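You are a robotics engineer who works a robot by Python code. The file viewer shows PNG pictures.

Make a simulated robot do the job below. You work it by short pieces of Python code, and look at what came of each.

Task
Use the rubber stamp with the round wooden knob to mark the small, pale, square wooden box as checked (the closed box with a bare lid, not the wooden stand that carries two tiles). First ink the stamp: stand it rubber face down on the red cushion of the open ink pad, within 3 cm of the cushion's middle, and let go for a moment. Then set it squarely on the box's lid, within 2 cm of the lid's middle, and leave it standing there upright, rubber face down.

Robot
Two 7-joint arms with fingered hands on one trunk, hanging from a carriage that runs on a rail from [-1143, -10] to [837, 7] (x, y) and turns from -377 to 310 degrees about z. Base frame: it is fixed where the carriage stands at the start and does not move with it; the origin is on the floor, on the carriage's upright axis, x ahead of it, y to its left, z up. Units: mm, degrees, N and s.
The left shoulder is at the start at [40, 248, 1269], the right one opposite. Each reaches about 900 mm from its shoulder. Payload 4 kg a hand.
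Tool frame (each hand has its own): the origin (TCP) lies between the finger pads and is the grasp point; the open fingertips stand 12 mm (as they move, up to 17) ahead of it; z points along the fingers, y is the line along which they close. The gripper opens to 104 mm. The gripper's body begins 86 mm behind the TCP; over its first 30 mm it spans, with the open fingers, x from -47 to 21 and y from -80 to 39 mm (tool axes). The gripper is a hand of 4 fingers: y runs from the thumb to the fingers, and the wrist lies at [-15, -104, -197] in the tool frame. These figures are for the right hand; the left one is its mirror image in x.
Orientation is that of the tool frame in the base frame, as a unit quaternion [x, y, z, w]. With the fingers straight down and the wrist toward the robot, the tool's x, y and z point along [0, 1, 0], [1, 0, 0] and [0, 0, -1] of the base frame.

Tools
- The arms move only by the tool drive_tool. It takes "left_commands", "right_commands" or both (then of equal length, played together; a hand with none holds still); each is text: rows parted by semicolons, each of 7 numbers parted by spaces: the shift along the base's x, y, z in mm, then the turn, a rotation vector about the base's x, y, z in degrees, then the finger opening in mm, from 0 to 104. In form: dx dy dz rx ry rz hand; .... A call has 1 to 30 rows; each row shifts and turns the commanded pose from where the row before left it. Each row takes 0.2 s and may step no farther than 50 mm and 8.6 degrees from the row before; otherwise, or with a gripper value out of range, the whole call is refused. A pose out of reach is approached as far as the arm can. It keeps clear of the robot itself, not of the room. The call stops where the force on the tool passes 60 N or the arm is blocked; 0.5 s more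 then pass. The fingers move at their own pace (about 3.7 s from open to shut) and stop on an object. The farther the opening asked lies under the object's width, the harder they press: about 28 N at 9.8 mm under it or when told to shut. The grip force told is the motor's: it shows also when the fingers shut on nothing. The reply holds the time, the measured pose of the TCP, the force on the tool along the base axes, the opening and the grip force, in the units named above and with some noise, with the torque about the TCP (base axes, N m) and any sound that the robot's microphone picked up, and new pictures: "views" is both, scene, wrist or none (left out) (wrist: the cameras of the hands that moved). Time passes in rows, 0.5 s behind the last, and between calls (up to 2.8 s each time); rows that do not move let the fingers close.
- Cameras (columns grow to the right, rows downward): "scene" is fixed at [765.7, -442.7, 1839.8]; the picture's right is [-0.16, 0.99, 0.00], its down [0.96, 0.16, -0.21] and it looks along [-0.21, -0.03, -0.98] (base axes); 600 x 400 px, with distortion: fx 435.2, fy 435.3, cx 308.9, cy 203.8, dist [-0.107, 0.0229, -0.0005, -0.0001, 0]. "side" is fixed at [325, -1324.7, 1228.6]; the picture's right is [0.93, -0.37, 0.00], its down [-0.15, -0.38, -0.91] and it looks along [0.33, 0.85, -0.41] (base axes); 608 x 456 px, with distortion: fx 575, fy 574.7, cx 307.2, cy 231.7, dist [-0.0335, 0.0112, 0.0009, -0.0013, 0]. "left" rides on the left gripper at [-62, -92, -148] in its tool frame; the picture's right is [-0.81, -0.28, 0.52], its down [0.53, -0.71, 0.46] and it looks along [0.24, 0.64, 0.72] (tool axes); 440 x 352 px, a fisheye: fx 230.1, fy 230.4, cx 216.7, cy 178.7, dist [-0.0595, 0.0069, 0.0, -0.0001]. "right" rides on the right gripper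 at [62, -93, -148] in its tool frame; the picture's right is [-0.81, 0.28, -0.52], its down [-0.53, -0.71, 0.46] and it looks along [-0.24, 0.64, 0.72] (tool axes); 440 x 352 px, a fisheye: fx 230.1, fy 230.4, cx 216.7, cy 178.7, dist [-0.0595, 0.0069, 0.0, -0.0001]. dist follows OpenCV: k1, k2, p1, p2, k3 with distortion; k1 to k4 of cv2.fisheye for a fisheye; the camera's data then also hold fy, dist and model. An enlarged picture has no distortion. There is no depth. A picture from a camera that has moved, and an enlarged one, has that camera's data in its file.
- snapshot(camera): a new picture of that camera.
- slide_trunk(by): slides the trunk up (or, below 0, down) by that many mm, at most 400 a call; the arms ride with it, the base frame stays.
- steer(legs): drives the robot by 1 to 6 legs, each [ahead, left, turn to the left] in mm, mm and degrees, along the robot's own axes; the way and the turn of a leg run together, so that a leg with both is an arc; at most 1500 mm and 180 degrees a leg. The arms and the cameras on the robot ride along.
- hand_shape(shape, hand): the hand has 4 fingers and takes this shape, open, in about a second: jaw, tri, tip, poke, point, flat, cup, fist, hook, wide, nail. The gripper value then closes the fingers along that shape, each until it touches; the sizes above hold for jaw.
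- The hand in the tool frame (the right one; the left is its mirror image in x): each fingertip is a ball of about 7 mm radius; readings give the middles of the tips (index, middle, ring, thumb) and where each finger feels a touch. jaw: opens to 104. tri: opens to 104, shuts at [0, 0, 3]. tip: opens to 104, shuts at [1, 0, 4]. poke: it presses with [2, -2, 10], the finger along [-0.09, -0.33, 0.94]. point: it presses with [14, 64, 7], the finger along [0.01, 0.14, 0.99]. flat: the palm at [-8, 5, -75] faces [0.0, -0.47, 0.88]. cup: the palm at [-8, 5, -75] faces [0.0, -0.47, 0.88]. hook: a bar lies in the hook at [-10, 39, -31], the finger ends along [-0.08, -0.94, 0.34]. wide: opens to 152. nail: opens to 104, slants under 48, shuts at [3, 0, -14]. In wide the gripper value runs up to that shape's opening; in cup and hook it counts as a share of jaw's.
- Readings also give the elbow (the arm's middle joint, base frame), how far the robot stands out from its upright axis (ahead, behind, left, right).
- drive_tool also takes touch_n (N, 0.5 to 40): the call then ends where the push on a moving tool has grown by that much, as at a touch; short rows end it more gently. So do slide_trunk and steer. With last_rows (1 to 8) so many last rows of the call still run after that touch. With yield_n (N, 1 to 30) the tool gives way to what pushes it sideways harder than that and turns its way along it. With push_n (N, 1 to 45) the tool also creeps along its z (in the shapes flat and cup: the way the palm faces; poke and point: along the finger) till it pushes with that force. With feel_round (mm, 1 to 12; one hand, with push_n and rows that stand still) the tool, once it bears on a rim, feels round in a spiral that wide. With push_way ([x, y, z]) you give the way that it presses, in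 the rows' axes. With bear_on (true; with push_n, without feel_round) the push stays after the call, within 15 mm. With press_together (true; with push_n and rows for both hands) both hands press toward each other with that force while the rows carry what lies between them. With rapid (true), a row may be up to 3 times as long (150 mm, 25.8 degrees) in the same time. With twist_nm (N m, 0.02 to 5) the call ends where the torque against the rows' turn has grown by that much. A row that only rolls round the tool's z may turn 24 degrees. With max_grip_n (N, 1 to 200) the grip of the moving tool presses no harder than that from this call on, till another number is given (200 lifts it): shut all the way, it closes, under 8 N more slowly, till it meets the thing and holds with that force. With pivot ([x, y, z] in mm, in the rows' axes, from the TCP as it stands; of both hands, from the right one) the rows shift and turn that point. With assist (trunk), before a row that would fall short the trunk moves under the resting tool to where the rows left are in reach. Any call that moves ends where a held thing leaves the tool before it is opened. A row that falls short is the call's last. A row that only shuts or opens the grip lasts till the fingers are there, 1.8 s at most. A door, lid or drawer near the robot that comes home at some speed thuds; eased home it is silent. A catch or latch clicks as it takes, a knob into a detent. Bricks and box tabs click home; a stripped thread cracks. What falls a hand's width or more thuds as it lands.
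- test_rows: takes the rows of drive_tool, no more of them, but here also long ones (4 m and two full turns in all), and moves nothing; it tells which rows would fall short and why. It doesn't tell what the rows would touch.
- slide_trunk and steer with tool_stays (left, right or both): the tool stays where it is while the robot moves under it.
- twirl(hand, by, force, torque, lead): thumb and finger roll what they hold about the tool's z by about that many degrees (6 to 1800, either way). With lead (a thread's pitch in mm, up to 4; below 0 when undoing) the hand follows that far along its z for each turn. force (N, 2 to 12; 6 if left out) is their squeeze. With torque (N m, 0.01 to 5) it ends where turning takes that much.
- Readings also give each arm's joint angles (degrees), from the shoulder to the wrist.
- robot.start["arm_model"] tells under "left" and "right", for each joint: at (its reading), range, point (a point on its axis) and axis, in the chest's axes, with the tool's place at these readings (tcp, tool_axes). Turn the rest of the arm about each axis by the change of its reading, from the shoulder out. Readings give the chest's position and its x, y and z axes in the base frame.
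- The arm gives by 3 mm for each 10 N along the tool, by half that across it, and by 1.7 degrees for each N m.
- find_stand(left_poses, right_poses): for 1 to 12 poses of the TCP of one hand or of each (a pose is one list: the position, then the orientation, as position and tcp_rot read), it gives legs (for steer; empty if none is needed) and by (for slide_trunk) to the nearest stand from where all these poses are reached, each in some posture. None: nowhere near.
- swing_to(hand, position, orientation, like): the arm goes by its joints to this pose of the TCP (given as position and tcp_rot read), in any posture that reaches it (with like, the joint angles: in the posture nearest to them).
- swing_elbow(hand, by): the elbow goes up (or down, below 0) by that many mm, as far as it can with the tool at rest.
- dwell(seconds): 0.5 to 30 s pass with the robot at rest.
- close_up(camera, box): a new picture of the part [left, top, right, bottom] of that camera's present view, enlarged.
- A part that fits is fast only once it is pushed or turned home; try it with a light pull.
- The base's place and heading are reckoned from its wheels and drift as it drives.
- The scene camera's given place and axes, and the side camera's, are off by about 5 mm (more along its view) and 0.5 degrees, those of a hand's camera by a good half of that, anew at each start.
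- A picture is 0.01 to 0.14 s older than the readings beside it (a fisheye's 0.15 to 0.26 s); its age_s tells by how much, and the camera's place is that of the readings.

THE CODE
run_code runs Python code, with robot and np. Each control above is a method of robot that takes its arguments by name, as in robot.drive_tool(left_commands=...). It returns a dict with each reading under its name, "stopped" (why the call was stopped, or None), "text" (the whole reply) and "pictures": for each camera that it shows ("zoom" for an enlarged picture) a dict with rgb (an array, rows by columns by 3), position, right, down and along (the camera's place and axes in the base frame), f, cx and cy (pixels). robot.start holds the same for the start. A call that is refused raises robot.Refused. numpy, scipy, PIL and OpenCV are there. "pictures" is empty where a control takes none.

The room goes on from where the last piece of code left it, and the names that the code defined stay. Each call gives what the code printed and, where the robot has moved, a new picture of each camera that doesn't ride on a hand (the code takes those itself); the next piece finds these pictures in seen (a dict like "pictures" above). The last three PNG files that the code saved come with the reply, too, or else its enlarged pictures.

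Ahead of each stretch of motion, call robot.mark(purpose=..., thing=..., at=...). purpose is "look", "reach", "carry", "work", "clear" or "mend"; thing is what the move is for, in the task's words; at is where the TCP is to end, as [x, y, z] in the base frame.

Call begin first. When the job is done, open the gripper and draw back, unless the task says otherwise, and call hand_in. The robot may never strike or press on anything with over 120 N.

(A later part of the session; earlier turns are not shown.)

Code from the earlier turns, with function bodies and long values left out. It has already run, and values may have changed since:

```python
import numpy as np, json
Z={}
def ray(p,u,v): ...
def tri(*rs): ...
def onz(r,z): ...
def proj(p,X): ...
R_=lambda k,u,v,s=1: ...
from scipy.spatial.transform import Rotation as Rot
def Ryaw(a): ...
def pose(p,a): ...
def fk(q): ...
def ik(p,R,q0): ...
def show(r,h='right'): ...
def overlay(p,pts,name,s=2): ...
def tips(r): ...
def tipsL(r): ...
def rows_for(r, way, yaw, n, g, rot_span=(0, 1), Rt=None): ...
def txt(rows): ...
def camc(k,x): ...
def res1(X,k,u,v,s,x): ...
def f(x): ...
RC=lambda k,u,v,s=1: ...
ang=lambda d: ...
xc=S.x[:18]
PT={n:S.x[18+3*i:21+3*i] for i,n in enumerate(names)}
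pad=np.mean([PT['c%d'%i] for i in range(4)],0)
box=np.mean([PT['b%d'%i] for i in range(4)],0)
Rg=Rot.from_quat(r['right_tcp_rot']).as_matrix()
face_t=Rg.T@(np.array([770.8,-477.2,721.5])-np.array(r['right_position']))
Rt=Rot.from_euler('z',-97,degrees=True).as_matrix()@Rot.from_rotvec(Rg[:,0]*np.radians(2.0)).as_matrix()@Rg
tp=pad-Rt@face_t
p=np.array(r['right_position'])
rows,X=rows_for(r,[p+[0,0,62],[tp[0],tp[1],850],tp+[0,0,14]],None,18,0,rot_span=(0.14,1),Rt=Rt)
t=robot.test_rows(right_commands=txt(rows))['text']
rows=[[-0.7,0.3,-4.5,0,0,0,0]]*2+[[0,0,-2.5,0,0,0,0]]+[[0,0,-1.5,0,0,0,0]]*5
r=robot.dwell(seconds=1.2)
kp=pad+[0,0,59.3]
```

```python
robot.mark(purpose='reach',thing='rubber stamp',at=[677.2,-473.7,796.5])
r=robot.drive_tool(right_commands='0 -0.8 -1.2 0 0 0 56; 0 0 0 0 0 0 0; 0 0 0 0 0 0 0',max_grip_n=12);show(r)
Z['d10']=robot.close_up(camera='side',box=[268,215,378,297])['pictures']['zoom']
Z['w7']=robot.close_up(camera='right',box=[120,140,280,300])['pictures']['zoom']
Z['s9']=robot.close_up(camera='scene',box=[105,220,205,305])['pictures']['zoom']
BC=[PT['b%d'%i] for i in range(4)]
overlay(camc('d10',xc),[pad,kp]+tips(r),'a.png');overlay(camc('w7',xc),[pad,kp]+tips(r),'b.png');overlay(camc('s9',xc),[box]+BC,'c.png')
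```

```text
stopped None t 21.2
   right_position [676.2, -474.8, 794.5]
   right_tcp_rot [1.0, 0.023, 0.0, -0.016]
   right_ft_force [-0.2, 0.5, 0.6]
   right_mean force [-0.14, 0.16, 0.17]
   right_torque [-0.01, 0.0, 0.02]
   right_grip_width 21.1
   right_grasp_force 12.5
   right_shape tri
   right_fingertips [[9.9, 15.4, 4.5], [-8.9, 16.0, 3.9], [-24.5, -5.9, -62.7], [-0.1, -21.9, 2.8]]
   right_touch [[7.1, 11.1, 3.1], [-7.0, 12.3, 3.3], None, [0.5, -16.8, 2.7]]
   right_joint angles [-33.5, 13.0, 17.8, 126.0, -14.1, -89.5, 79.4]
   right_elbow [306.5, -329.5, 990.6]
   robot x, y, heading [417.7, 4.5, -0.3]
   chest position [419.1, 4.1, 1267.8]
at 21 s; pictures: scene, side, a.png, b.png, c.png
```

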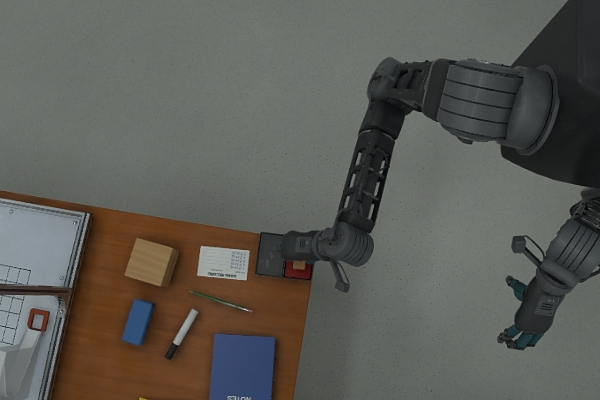

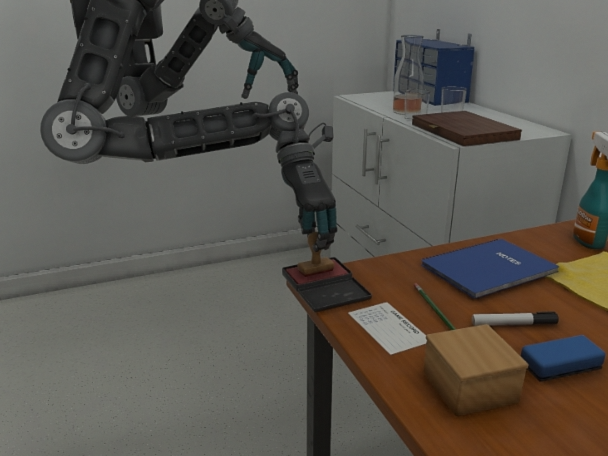

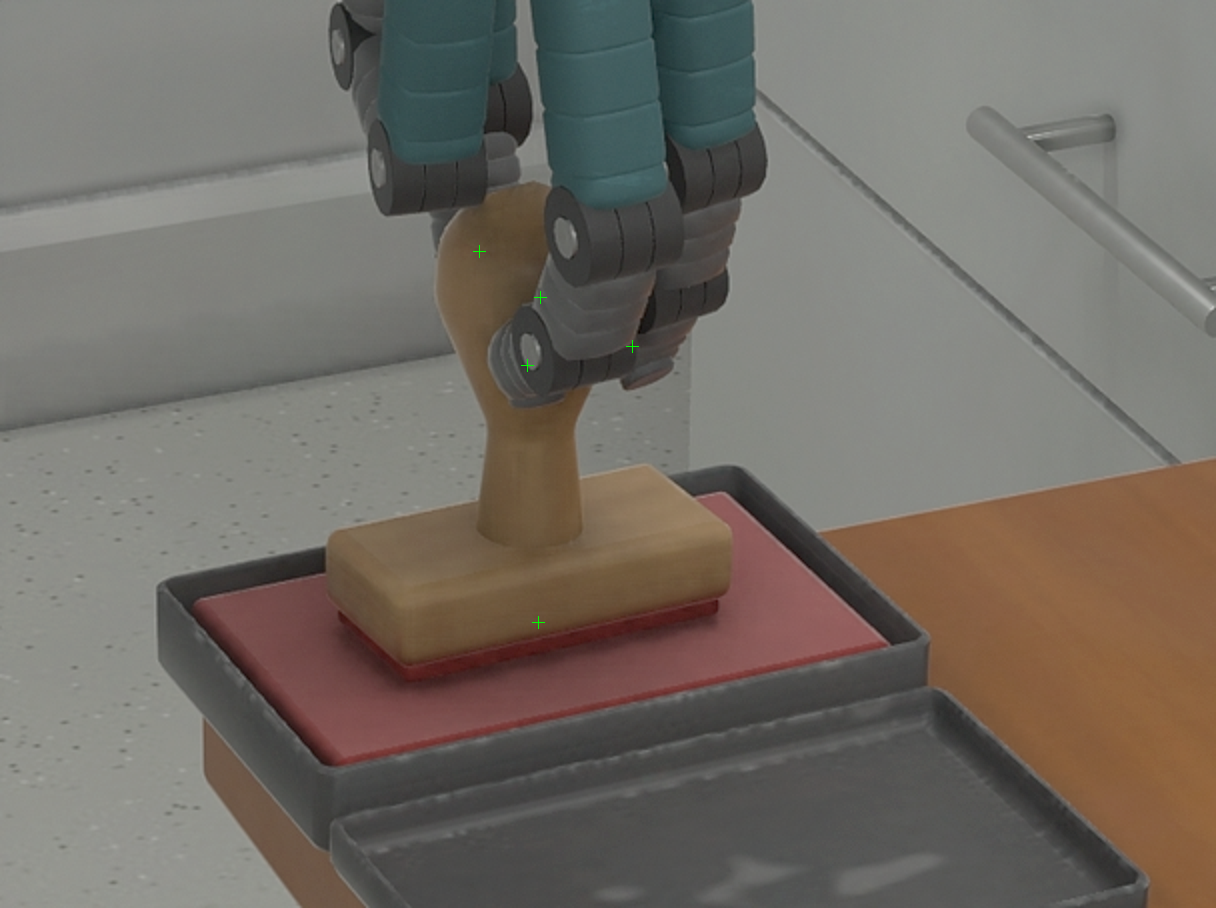

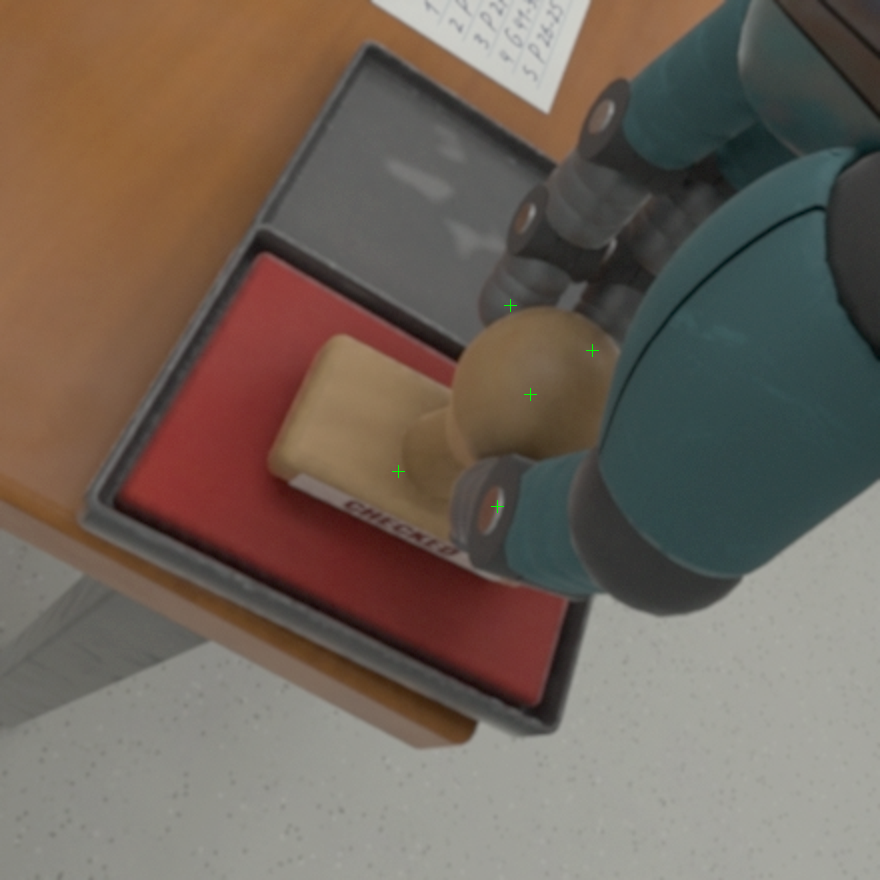

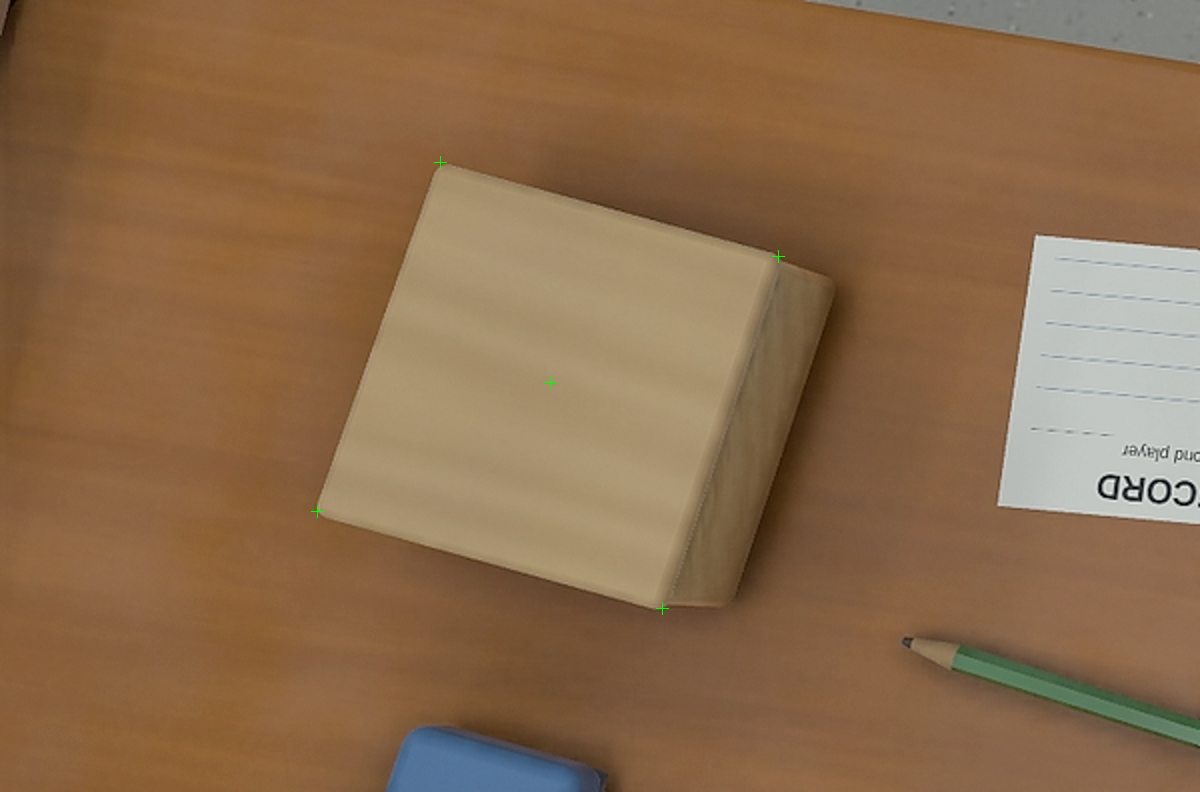

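```python
Rg=Rot.from_quat(r['right_tcp_rot']).as_matrix()
Rt=Rot.from_euler('z',-10,degrees=True).as_matrix()@Rg
tp=np.array([box[0],box[1]-0.3,845.5])
robot.mark(purpose='carry',thing='rubber stamp onto the lid of the wooden box',at=[round(float(x),1) for x in tp])
p=np.array(r['right_position'])
rows,X=rows_for(r,[p+[0,0,100],[tp[0],tp[1],925],tp+[0,0,14]],None,16,0,rot_span=(0.12,1),Rt=Rt)
print(X.round(0))
t=robot.test_rows(right_commands=txt(rows))['text'];print(t)
if 'every row' in t:
    r=robot.drive_tool(right_commands=txt(rows));show(r)
    Z['d11']=robot.close_up(camera='side',box=[390,260,570,395])['pictures']['zoom']
    Z['w8']=robot.close_up(camera='right',box=[120,140,280,300])['pictures']['zoom']
    Z['s9']=robot.close_up(camera='scene',box=[105,220,205,305])['pictures']['zoom']
    overlay(camc('d11',xc),[box]+BC+tips(r),'a.png');overlay(camc('w8',xc),[box]+BC+tips(r),'b.png');overlay(camc('s9',xc),[box]+BC,'c.png')
```

```text
[[ 676. -475.  794.]
 [ 676. -475.  802.]
 [ 677. -481.  816.]
 [ 680. -494.  833.]
 [ 685. -516.  848.]
 [ 691. -543.  861.]
 [ 697. -574.  872.]
 [ 705. -608.  881.]
 [ 712. -644.  887.]
 [ 720. -679.  892.]
 [ 727. -714.  894.]
 [ 734. -747.  894.]
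 [ 740. -777.  891.]
 [ 746. -803.  886.]
 [ 750. -823.  878.]
 [ 752. -833.  867.]
 [ 753. -835.  860.]]
every row is in reach
right fingertips at the last pose, as now bent (base frame): [[761.0, -850.0, 856.0], [742.0, -848.0, 856.0], [729.0, -827.0, 922.0], [756.0, -812.0, 858.0]]
stopped None t 24.9
   right_position [753.9, -834.3, 860.6]
   right_tcp_rot [0.998, -0.066, 0.003, -0.018]
   right_ft_force [-0.2, 0.3, 0.2]
   right_torque [-0.01, -0.01, -0.02]
   right_grip_width 22.4
   right_grasp_force 11.3
   right_shape tri
   right_fingertips [[8.9, 15.3, 4.2], [-8.9, 16.0, 3.9], [-25.2, -5.0, -65.9], [-0.1, -21.9, 2.8]]
   right_touch [[7.3, 11.1, 2.6], [-7.0, 11.1, 2.9], None, [0.2, -17.1, 3.3]]
   right_joint angles [3.9, 46.4, 31.5, 63.0, 5.9, -75.4, 59.5]
   right_elbow [497.8, -489.8, 1059.6]
   robot x, y, heading [417.7, 4.5, -0.3]
   chest position [419.2, 4.1, 1268.0]
at 25 s; pictures: scene, side, a.png, b.png, c.png
```

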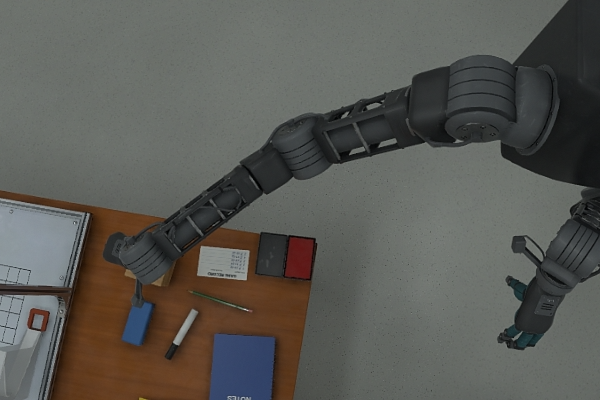

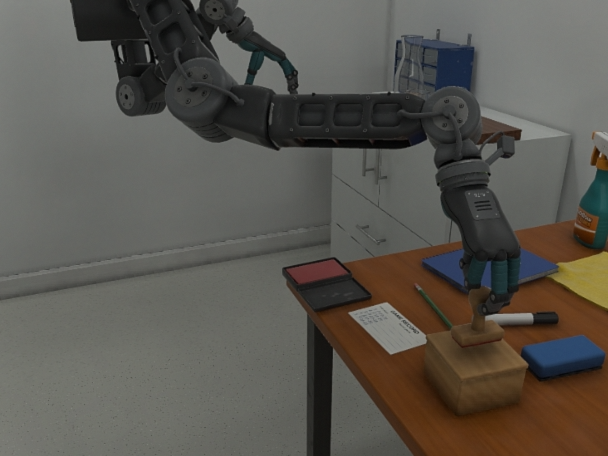

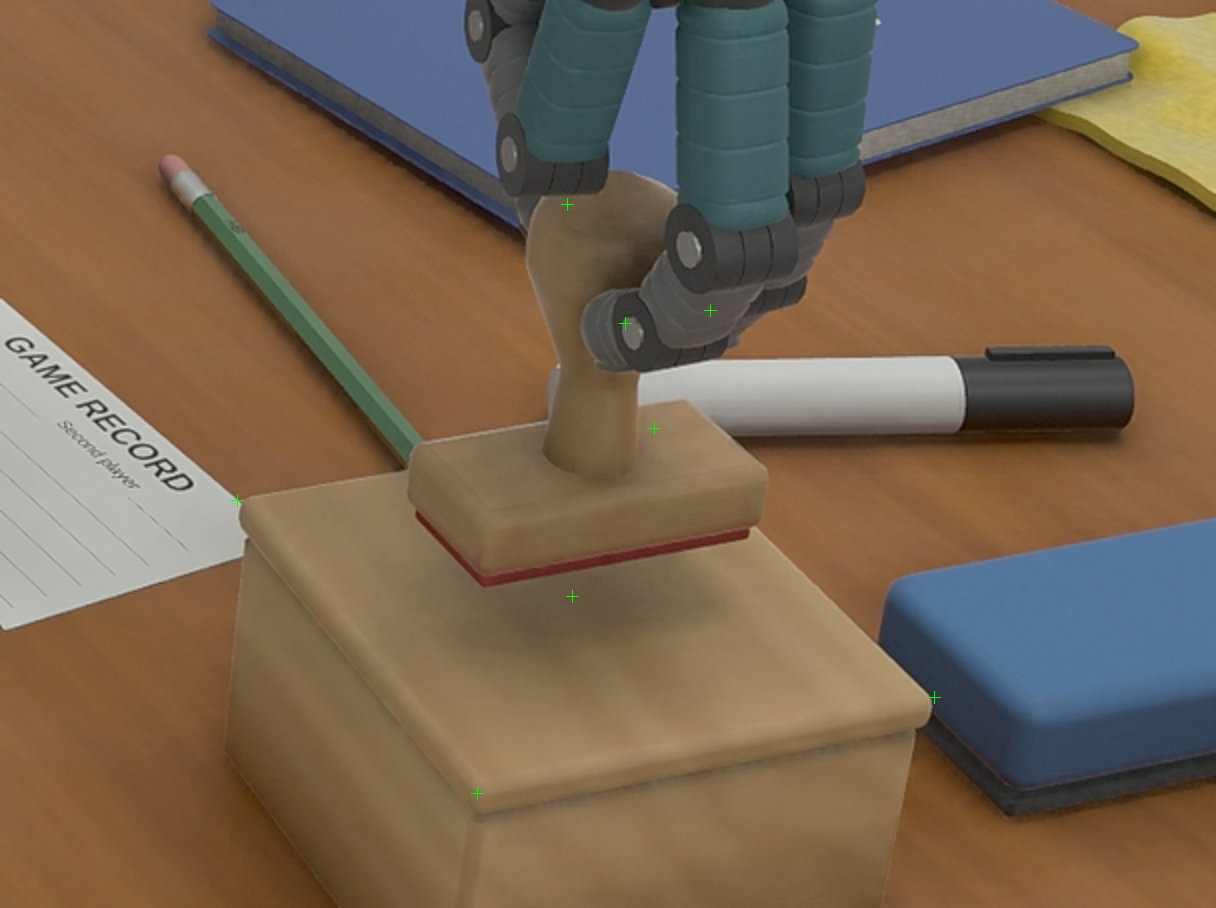

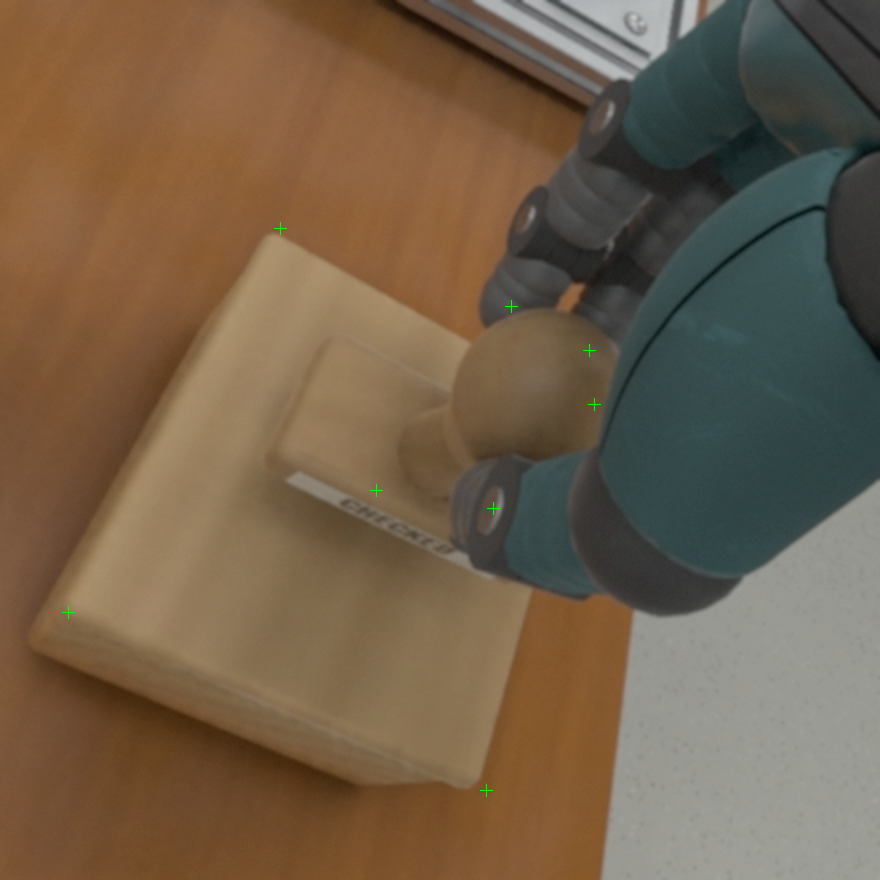

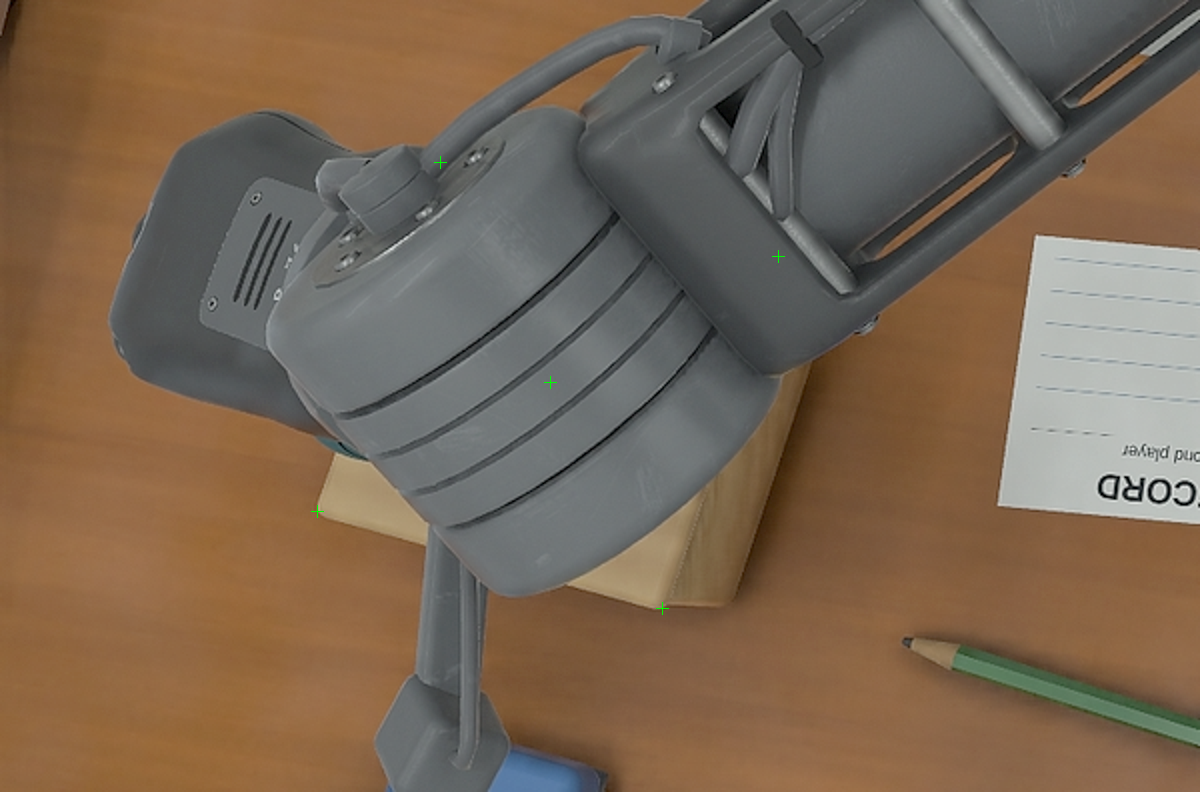

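```python
rows=[[-0.3,0,-4.8,0,0,0,0]]*2+[[0,0,-3,0,0,0,0]]+[[0,0,-1.5,0,0,0,0]]*7
r=robot.drive_tool(right_commands=txt(rows),touch_n=3.5);show(r)
Z['d11']=robot.close_up(camera='side',box=[400,275,560,395])['pictures']['zoom']
Z['w8']=robot.close_up(camera='right',box=[120,140,280,300])['pictures']['zoom']
overlay(camc('d11',xc),[box]+BC+tips(r),'a.png');overlay(camc('w8',xc),[box]+BC+tips(r),'b.png')
```

```text
stopped stopped in row 9 (right hand): the force on the tool changed by as much as was asked; the commanded pose now lies on the row's line, as far along as the tool got t 27.1
   right_position [753.4, -833.5, 843.7]
   right_tcp_rot [0.998, -0.067, 0.001, -0.016]
   right_ft_force [0.3, -1.2, 1.3]
   right_torque [0.03, 0.02, -0.05]
   right_grip_width 22.4
   right_grasp_force 12.2
   right_shape tri
   right_fingertips [[8.9, 15.3, 4.2], [-8.0, 15.6, 3.3], [-25.2, -5.0, -65.9], [-0.3, -22.6, 2.6]]
   right_touch [[6.8, 10.8, 2.5], [-5.5, 12.6, 2.7], None, [-1.2, -18.5, 2.7]]
   right_joint angles [4.2, 45.7, 30.9, 61.2, 5.3, -73.3, 60.0]
   right_elbow [498.1, -488.1, 1056.1]
   robot x, y, heading [417.7, 4.5, -0.3]
   chest position [419.2, 3.9, 1268.0]
at 27 s; pictures: scene, side, a.png, b.png
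```

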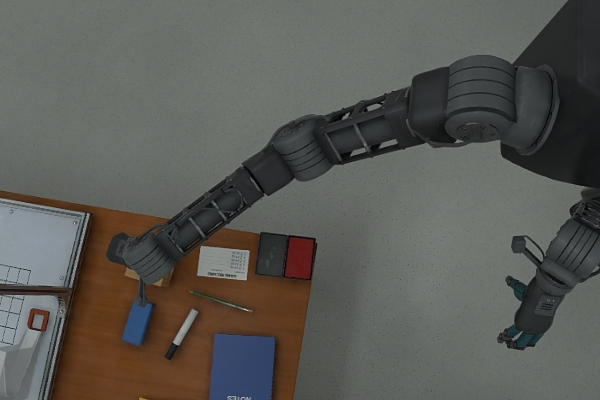

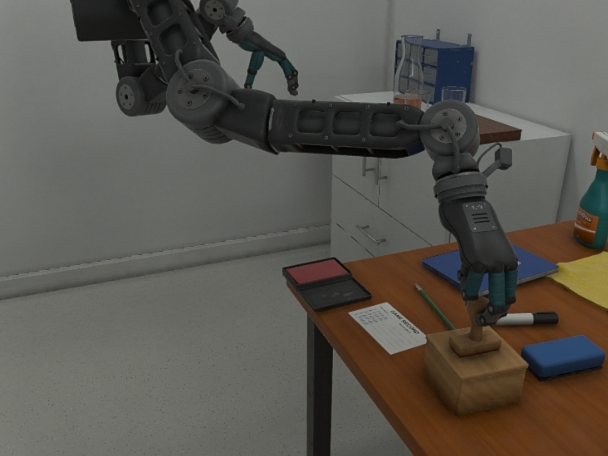

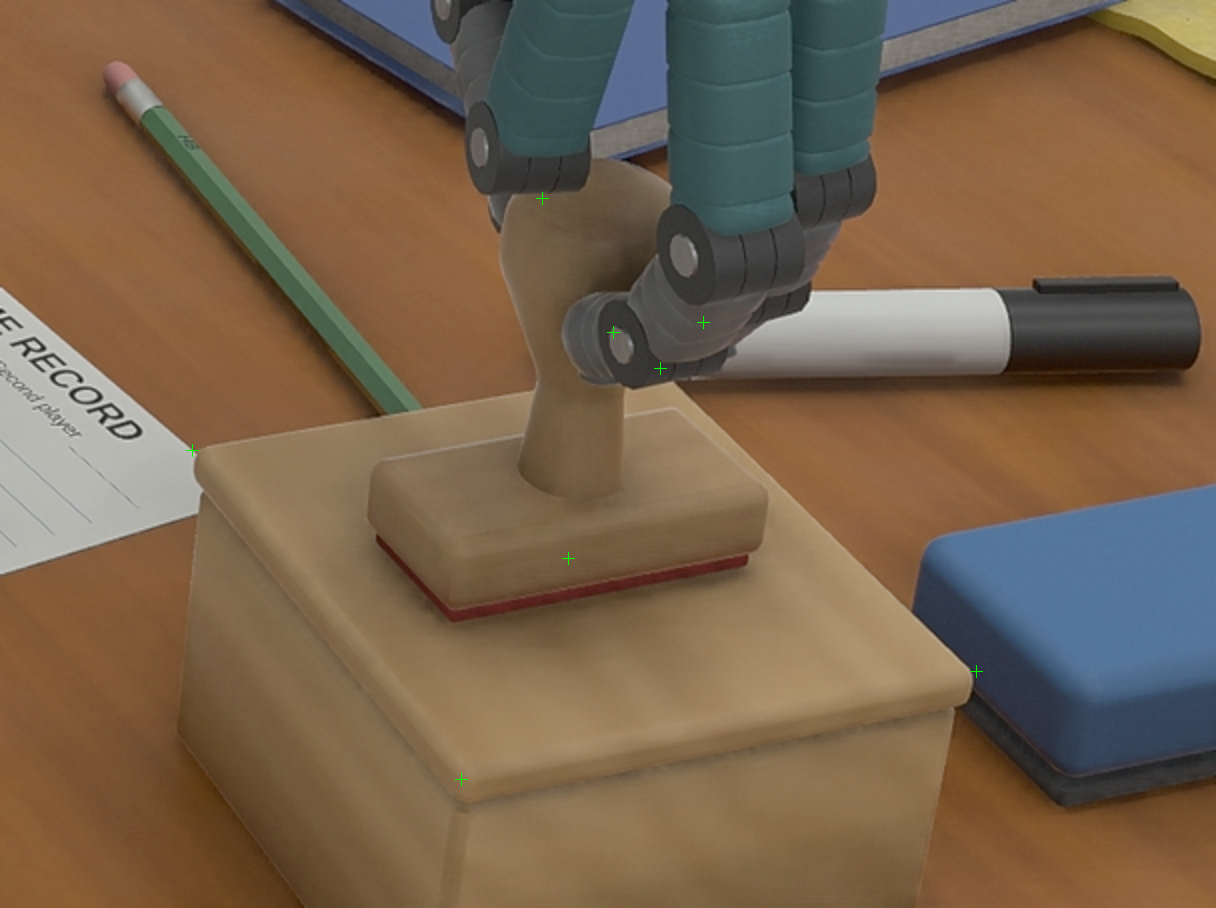

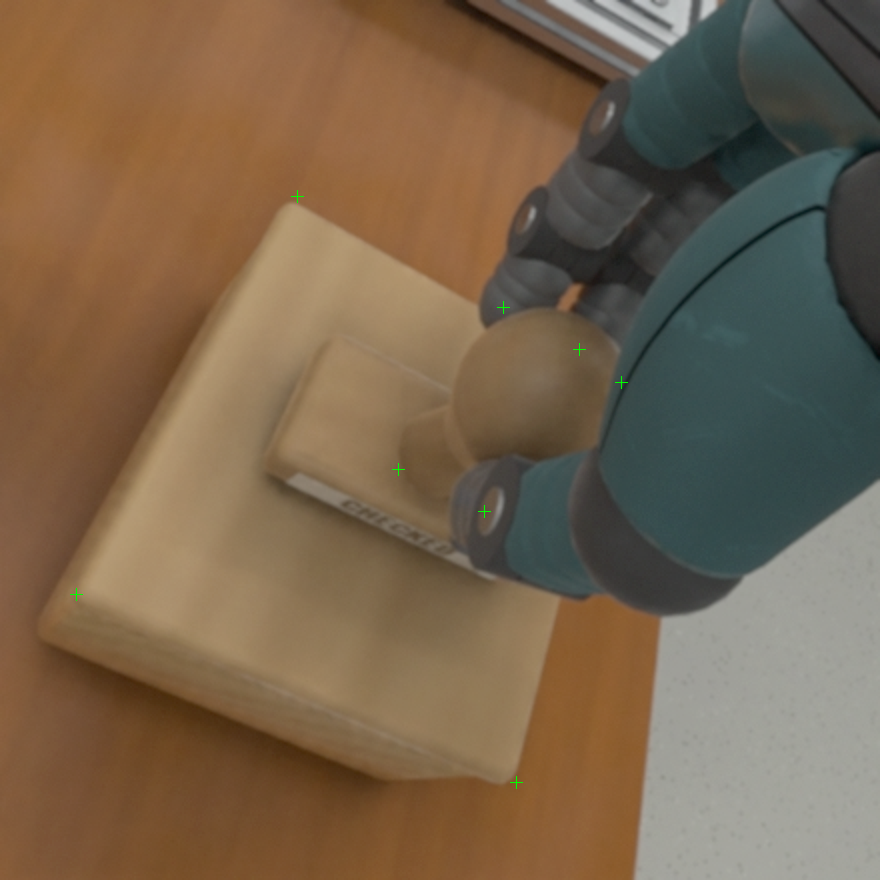

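```python
robot.mark(purpose='clear',thing='rubber stamp standing on the box lid',at=[700,-660,970])
r=robot.drive_tool(right_commands='0 0 0 0 0 0 56');show(r)
p=np.array(r['right_position'])
if r['right_grip_width']>50 and not any(r.get('right_touch') or []):
    rows,X=rows_for(r,[p+[0,0,90],p+[0,0,126],[700,-660,970]],None,11,90)
    print(X.round(0),robot.test_rows(right_commands=txt(rows))['text'])
    r=robot.drive_tool(right_commands=txt(rows));print(r['text'])
Z['d12']=robot.close_up(camera='side',box=[400,275,560,395])['pictures']['zoom']
Z['s10']=robot.close_up(camera='scene',box=[105,220,205,305])['pictures']['zoom']
kb=box+[0,0,59.5]
overlay(camc('d12',xc),[box,kb]+BC,'a.png');overlay(camc('s10',xc),[box,kb]+BC,'b.png')
```

```text
stopped None t 28.3
   right_position [753.3, -833.2, 843.2]
   right_tcp_rot [0.998, -0.067, 0.001, -0.016]
   right_ft_force [0.5, 0.2, 0.6]
   right_mean force [0.03, -0.09, 0.49]
   right_torque [0.05, 0.0, 0.0]
   right_grip_width 55.9
   right_grasp_force 0.1
   right_shape tri
   right_fingertips [[9.4, 34.7, 4.5], [-9.6, 35.3, 3.4], [-25.0, -7.6, -56.6], [-0.2, -35.7, 3.0]]
   right_joint angles [4.2, 45.6, 30.9, 61.2, 5.2, -73.2, 60.0]
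   right_elbow [498.1, -488.1, 1056.1]
   robot x, y, heading [417.7, 4.5, -0.3]
   chest position [419.1, 4.0, 1268.0]
[[ 753. -833.  843.]
 [ 753. -833.  852.]
 [ 753. -833.  870.]
 [ 753. -831.  896.]
 [ 750. -823.  925.]
 [ 743. -801.  948.]
 [ 734. -770.  960.]
 [ 724. -739.  966.]
 [ 715. -710.  968.]
 [ 708. -686.  970.]
 [ 703. -668.  970.]
 [ 700. -660.  970.]] every row is in reach
right fingertips at the last pose, as now bent (base frame): [[703.0, -696.0, 965.0], [685.0, -694.0, 965.0], [675.0, -652.0, 1027.0], [704.0, -625.0, 969.0]]
time_s: 30.9
left_position: [733.7, -46.6, 978.2]
left_tcp_rot: [0.709, 0.705, -0.001, 0.0]
left_ft_force: [0.8, -1.0, 0.5]
left_torque: [-0.01, 0.0, 0.03]
left_grip_width: 103.5
left_grasp_force: 0.1
left_shape: jaw
left_fingertips: [[-6.1, 57.9, 3.0], [11.3, 59.5, 4.2], [27.8, 60.0, -0.5], [-0.5, -59.5, 2.2]]
left_joint angles: [-1.7, -7.1, -57.3, 130.0, -37.4, -107.6, 36.0]
left_elbow: [466.8, 185.3, 947.7]
right_position: [696.2, -660.5, 971.5]
right_tcp_rot: [0.998, -0.067, 0.001, -0.016]
right_ft_force: [-0.1, 0.0, 0.0]
right_torque: [-0.01, 0.05, -0.01]
right_grip_width: 90.7
right_grasp_force: 0.0
right_shape: tri
right_fingertips: [[9.4, 52.2, 3.8], [-8.3, 52.1, 3.8], [-25.0, -7.6, -56.6], [0.5, -52.8, 3.2]]
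right_joint angles: [-15.7, 32.5, 44.4, 116.7, 4.3, -108.5, 62.1]
right_elbow: [406.6, -437.2, 1010.5]
right joints allow a turn about the tool's z of: [10.0, -250.0]
trunk travel left (down, up): [-391.0, 372.0]
robot x, y, heading: [417.7, 4.5, -0.3]
stands out: [390.0, 94.0, 311.0, 738.0]
chest position: [419.1, 4.0, 1268.1]
chest axes: [[1.0, -0.0047, 0.0], [0.0047, 1.0, 0.0], [0.0, 0.0, 1.0]]
at 31 s; pictures: scene, side, a.png, b.png
```

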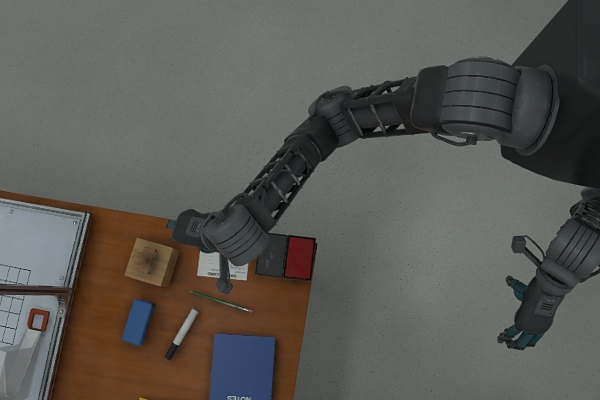

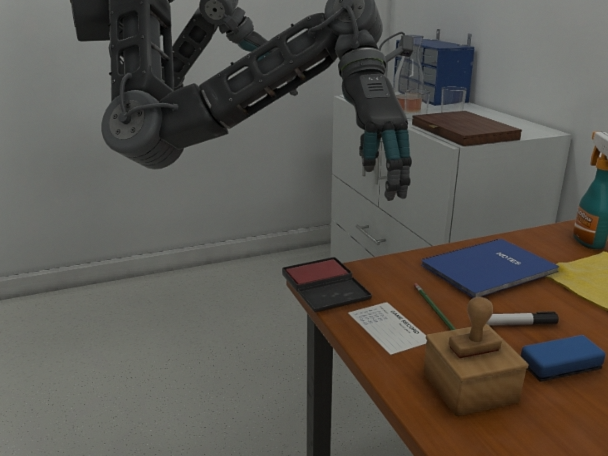

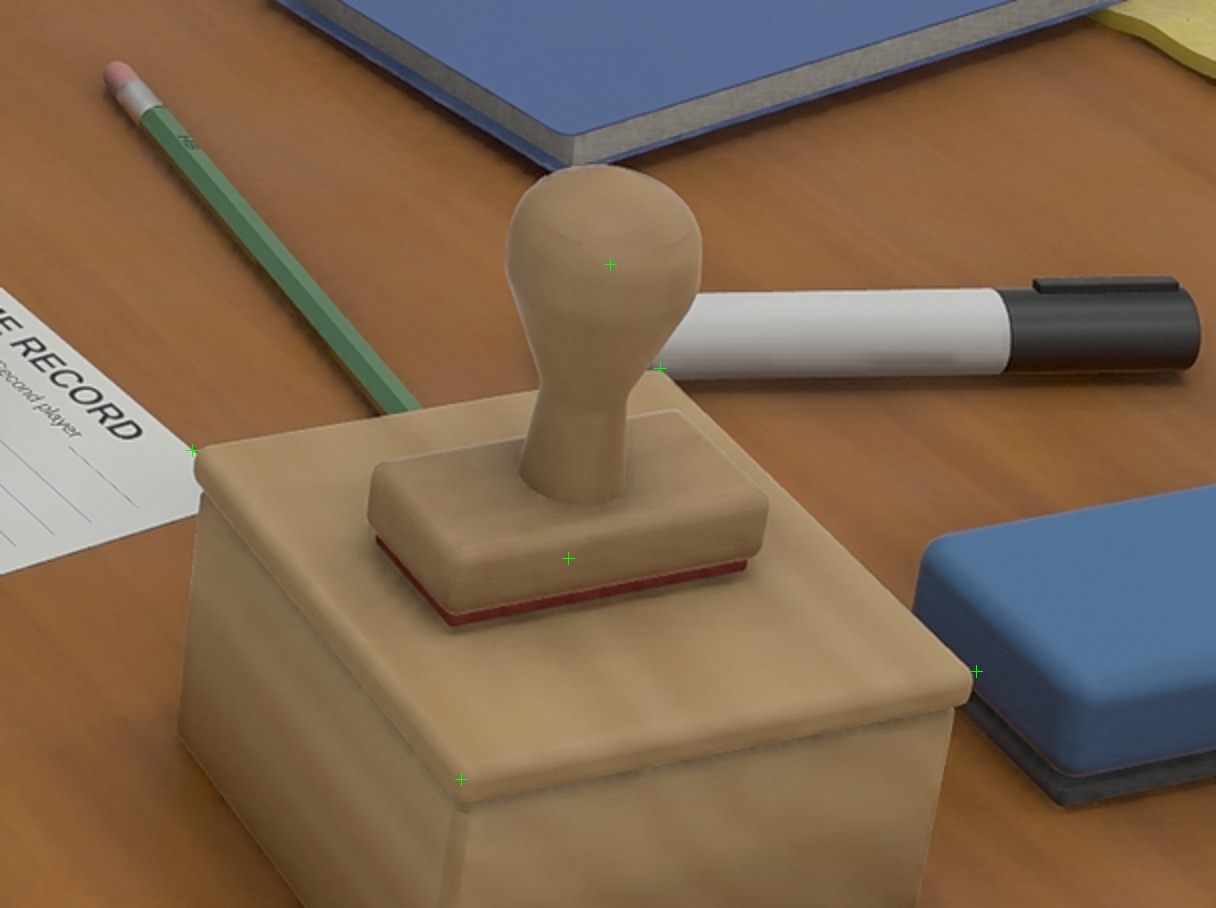

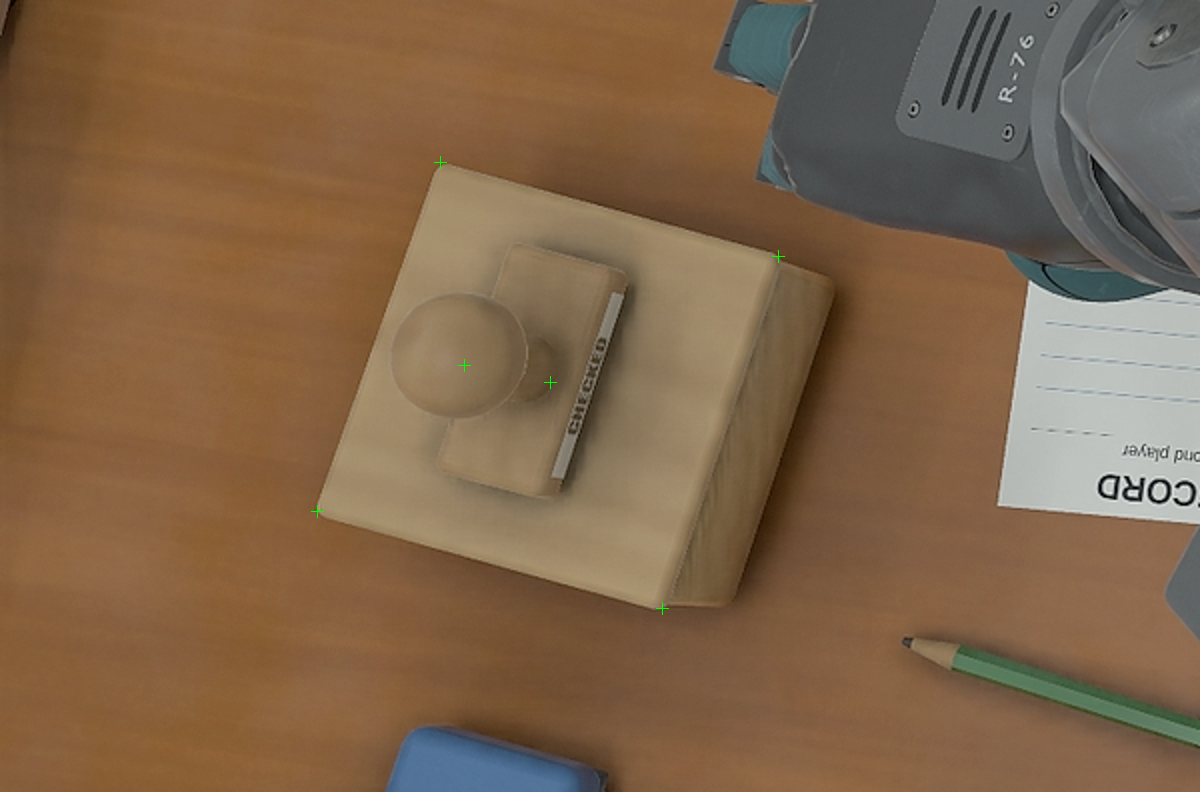

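Request:
hand_in()

```text
Handed in.
```

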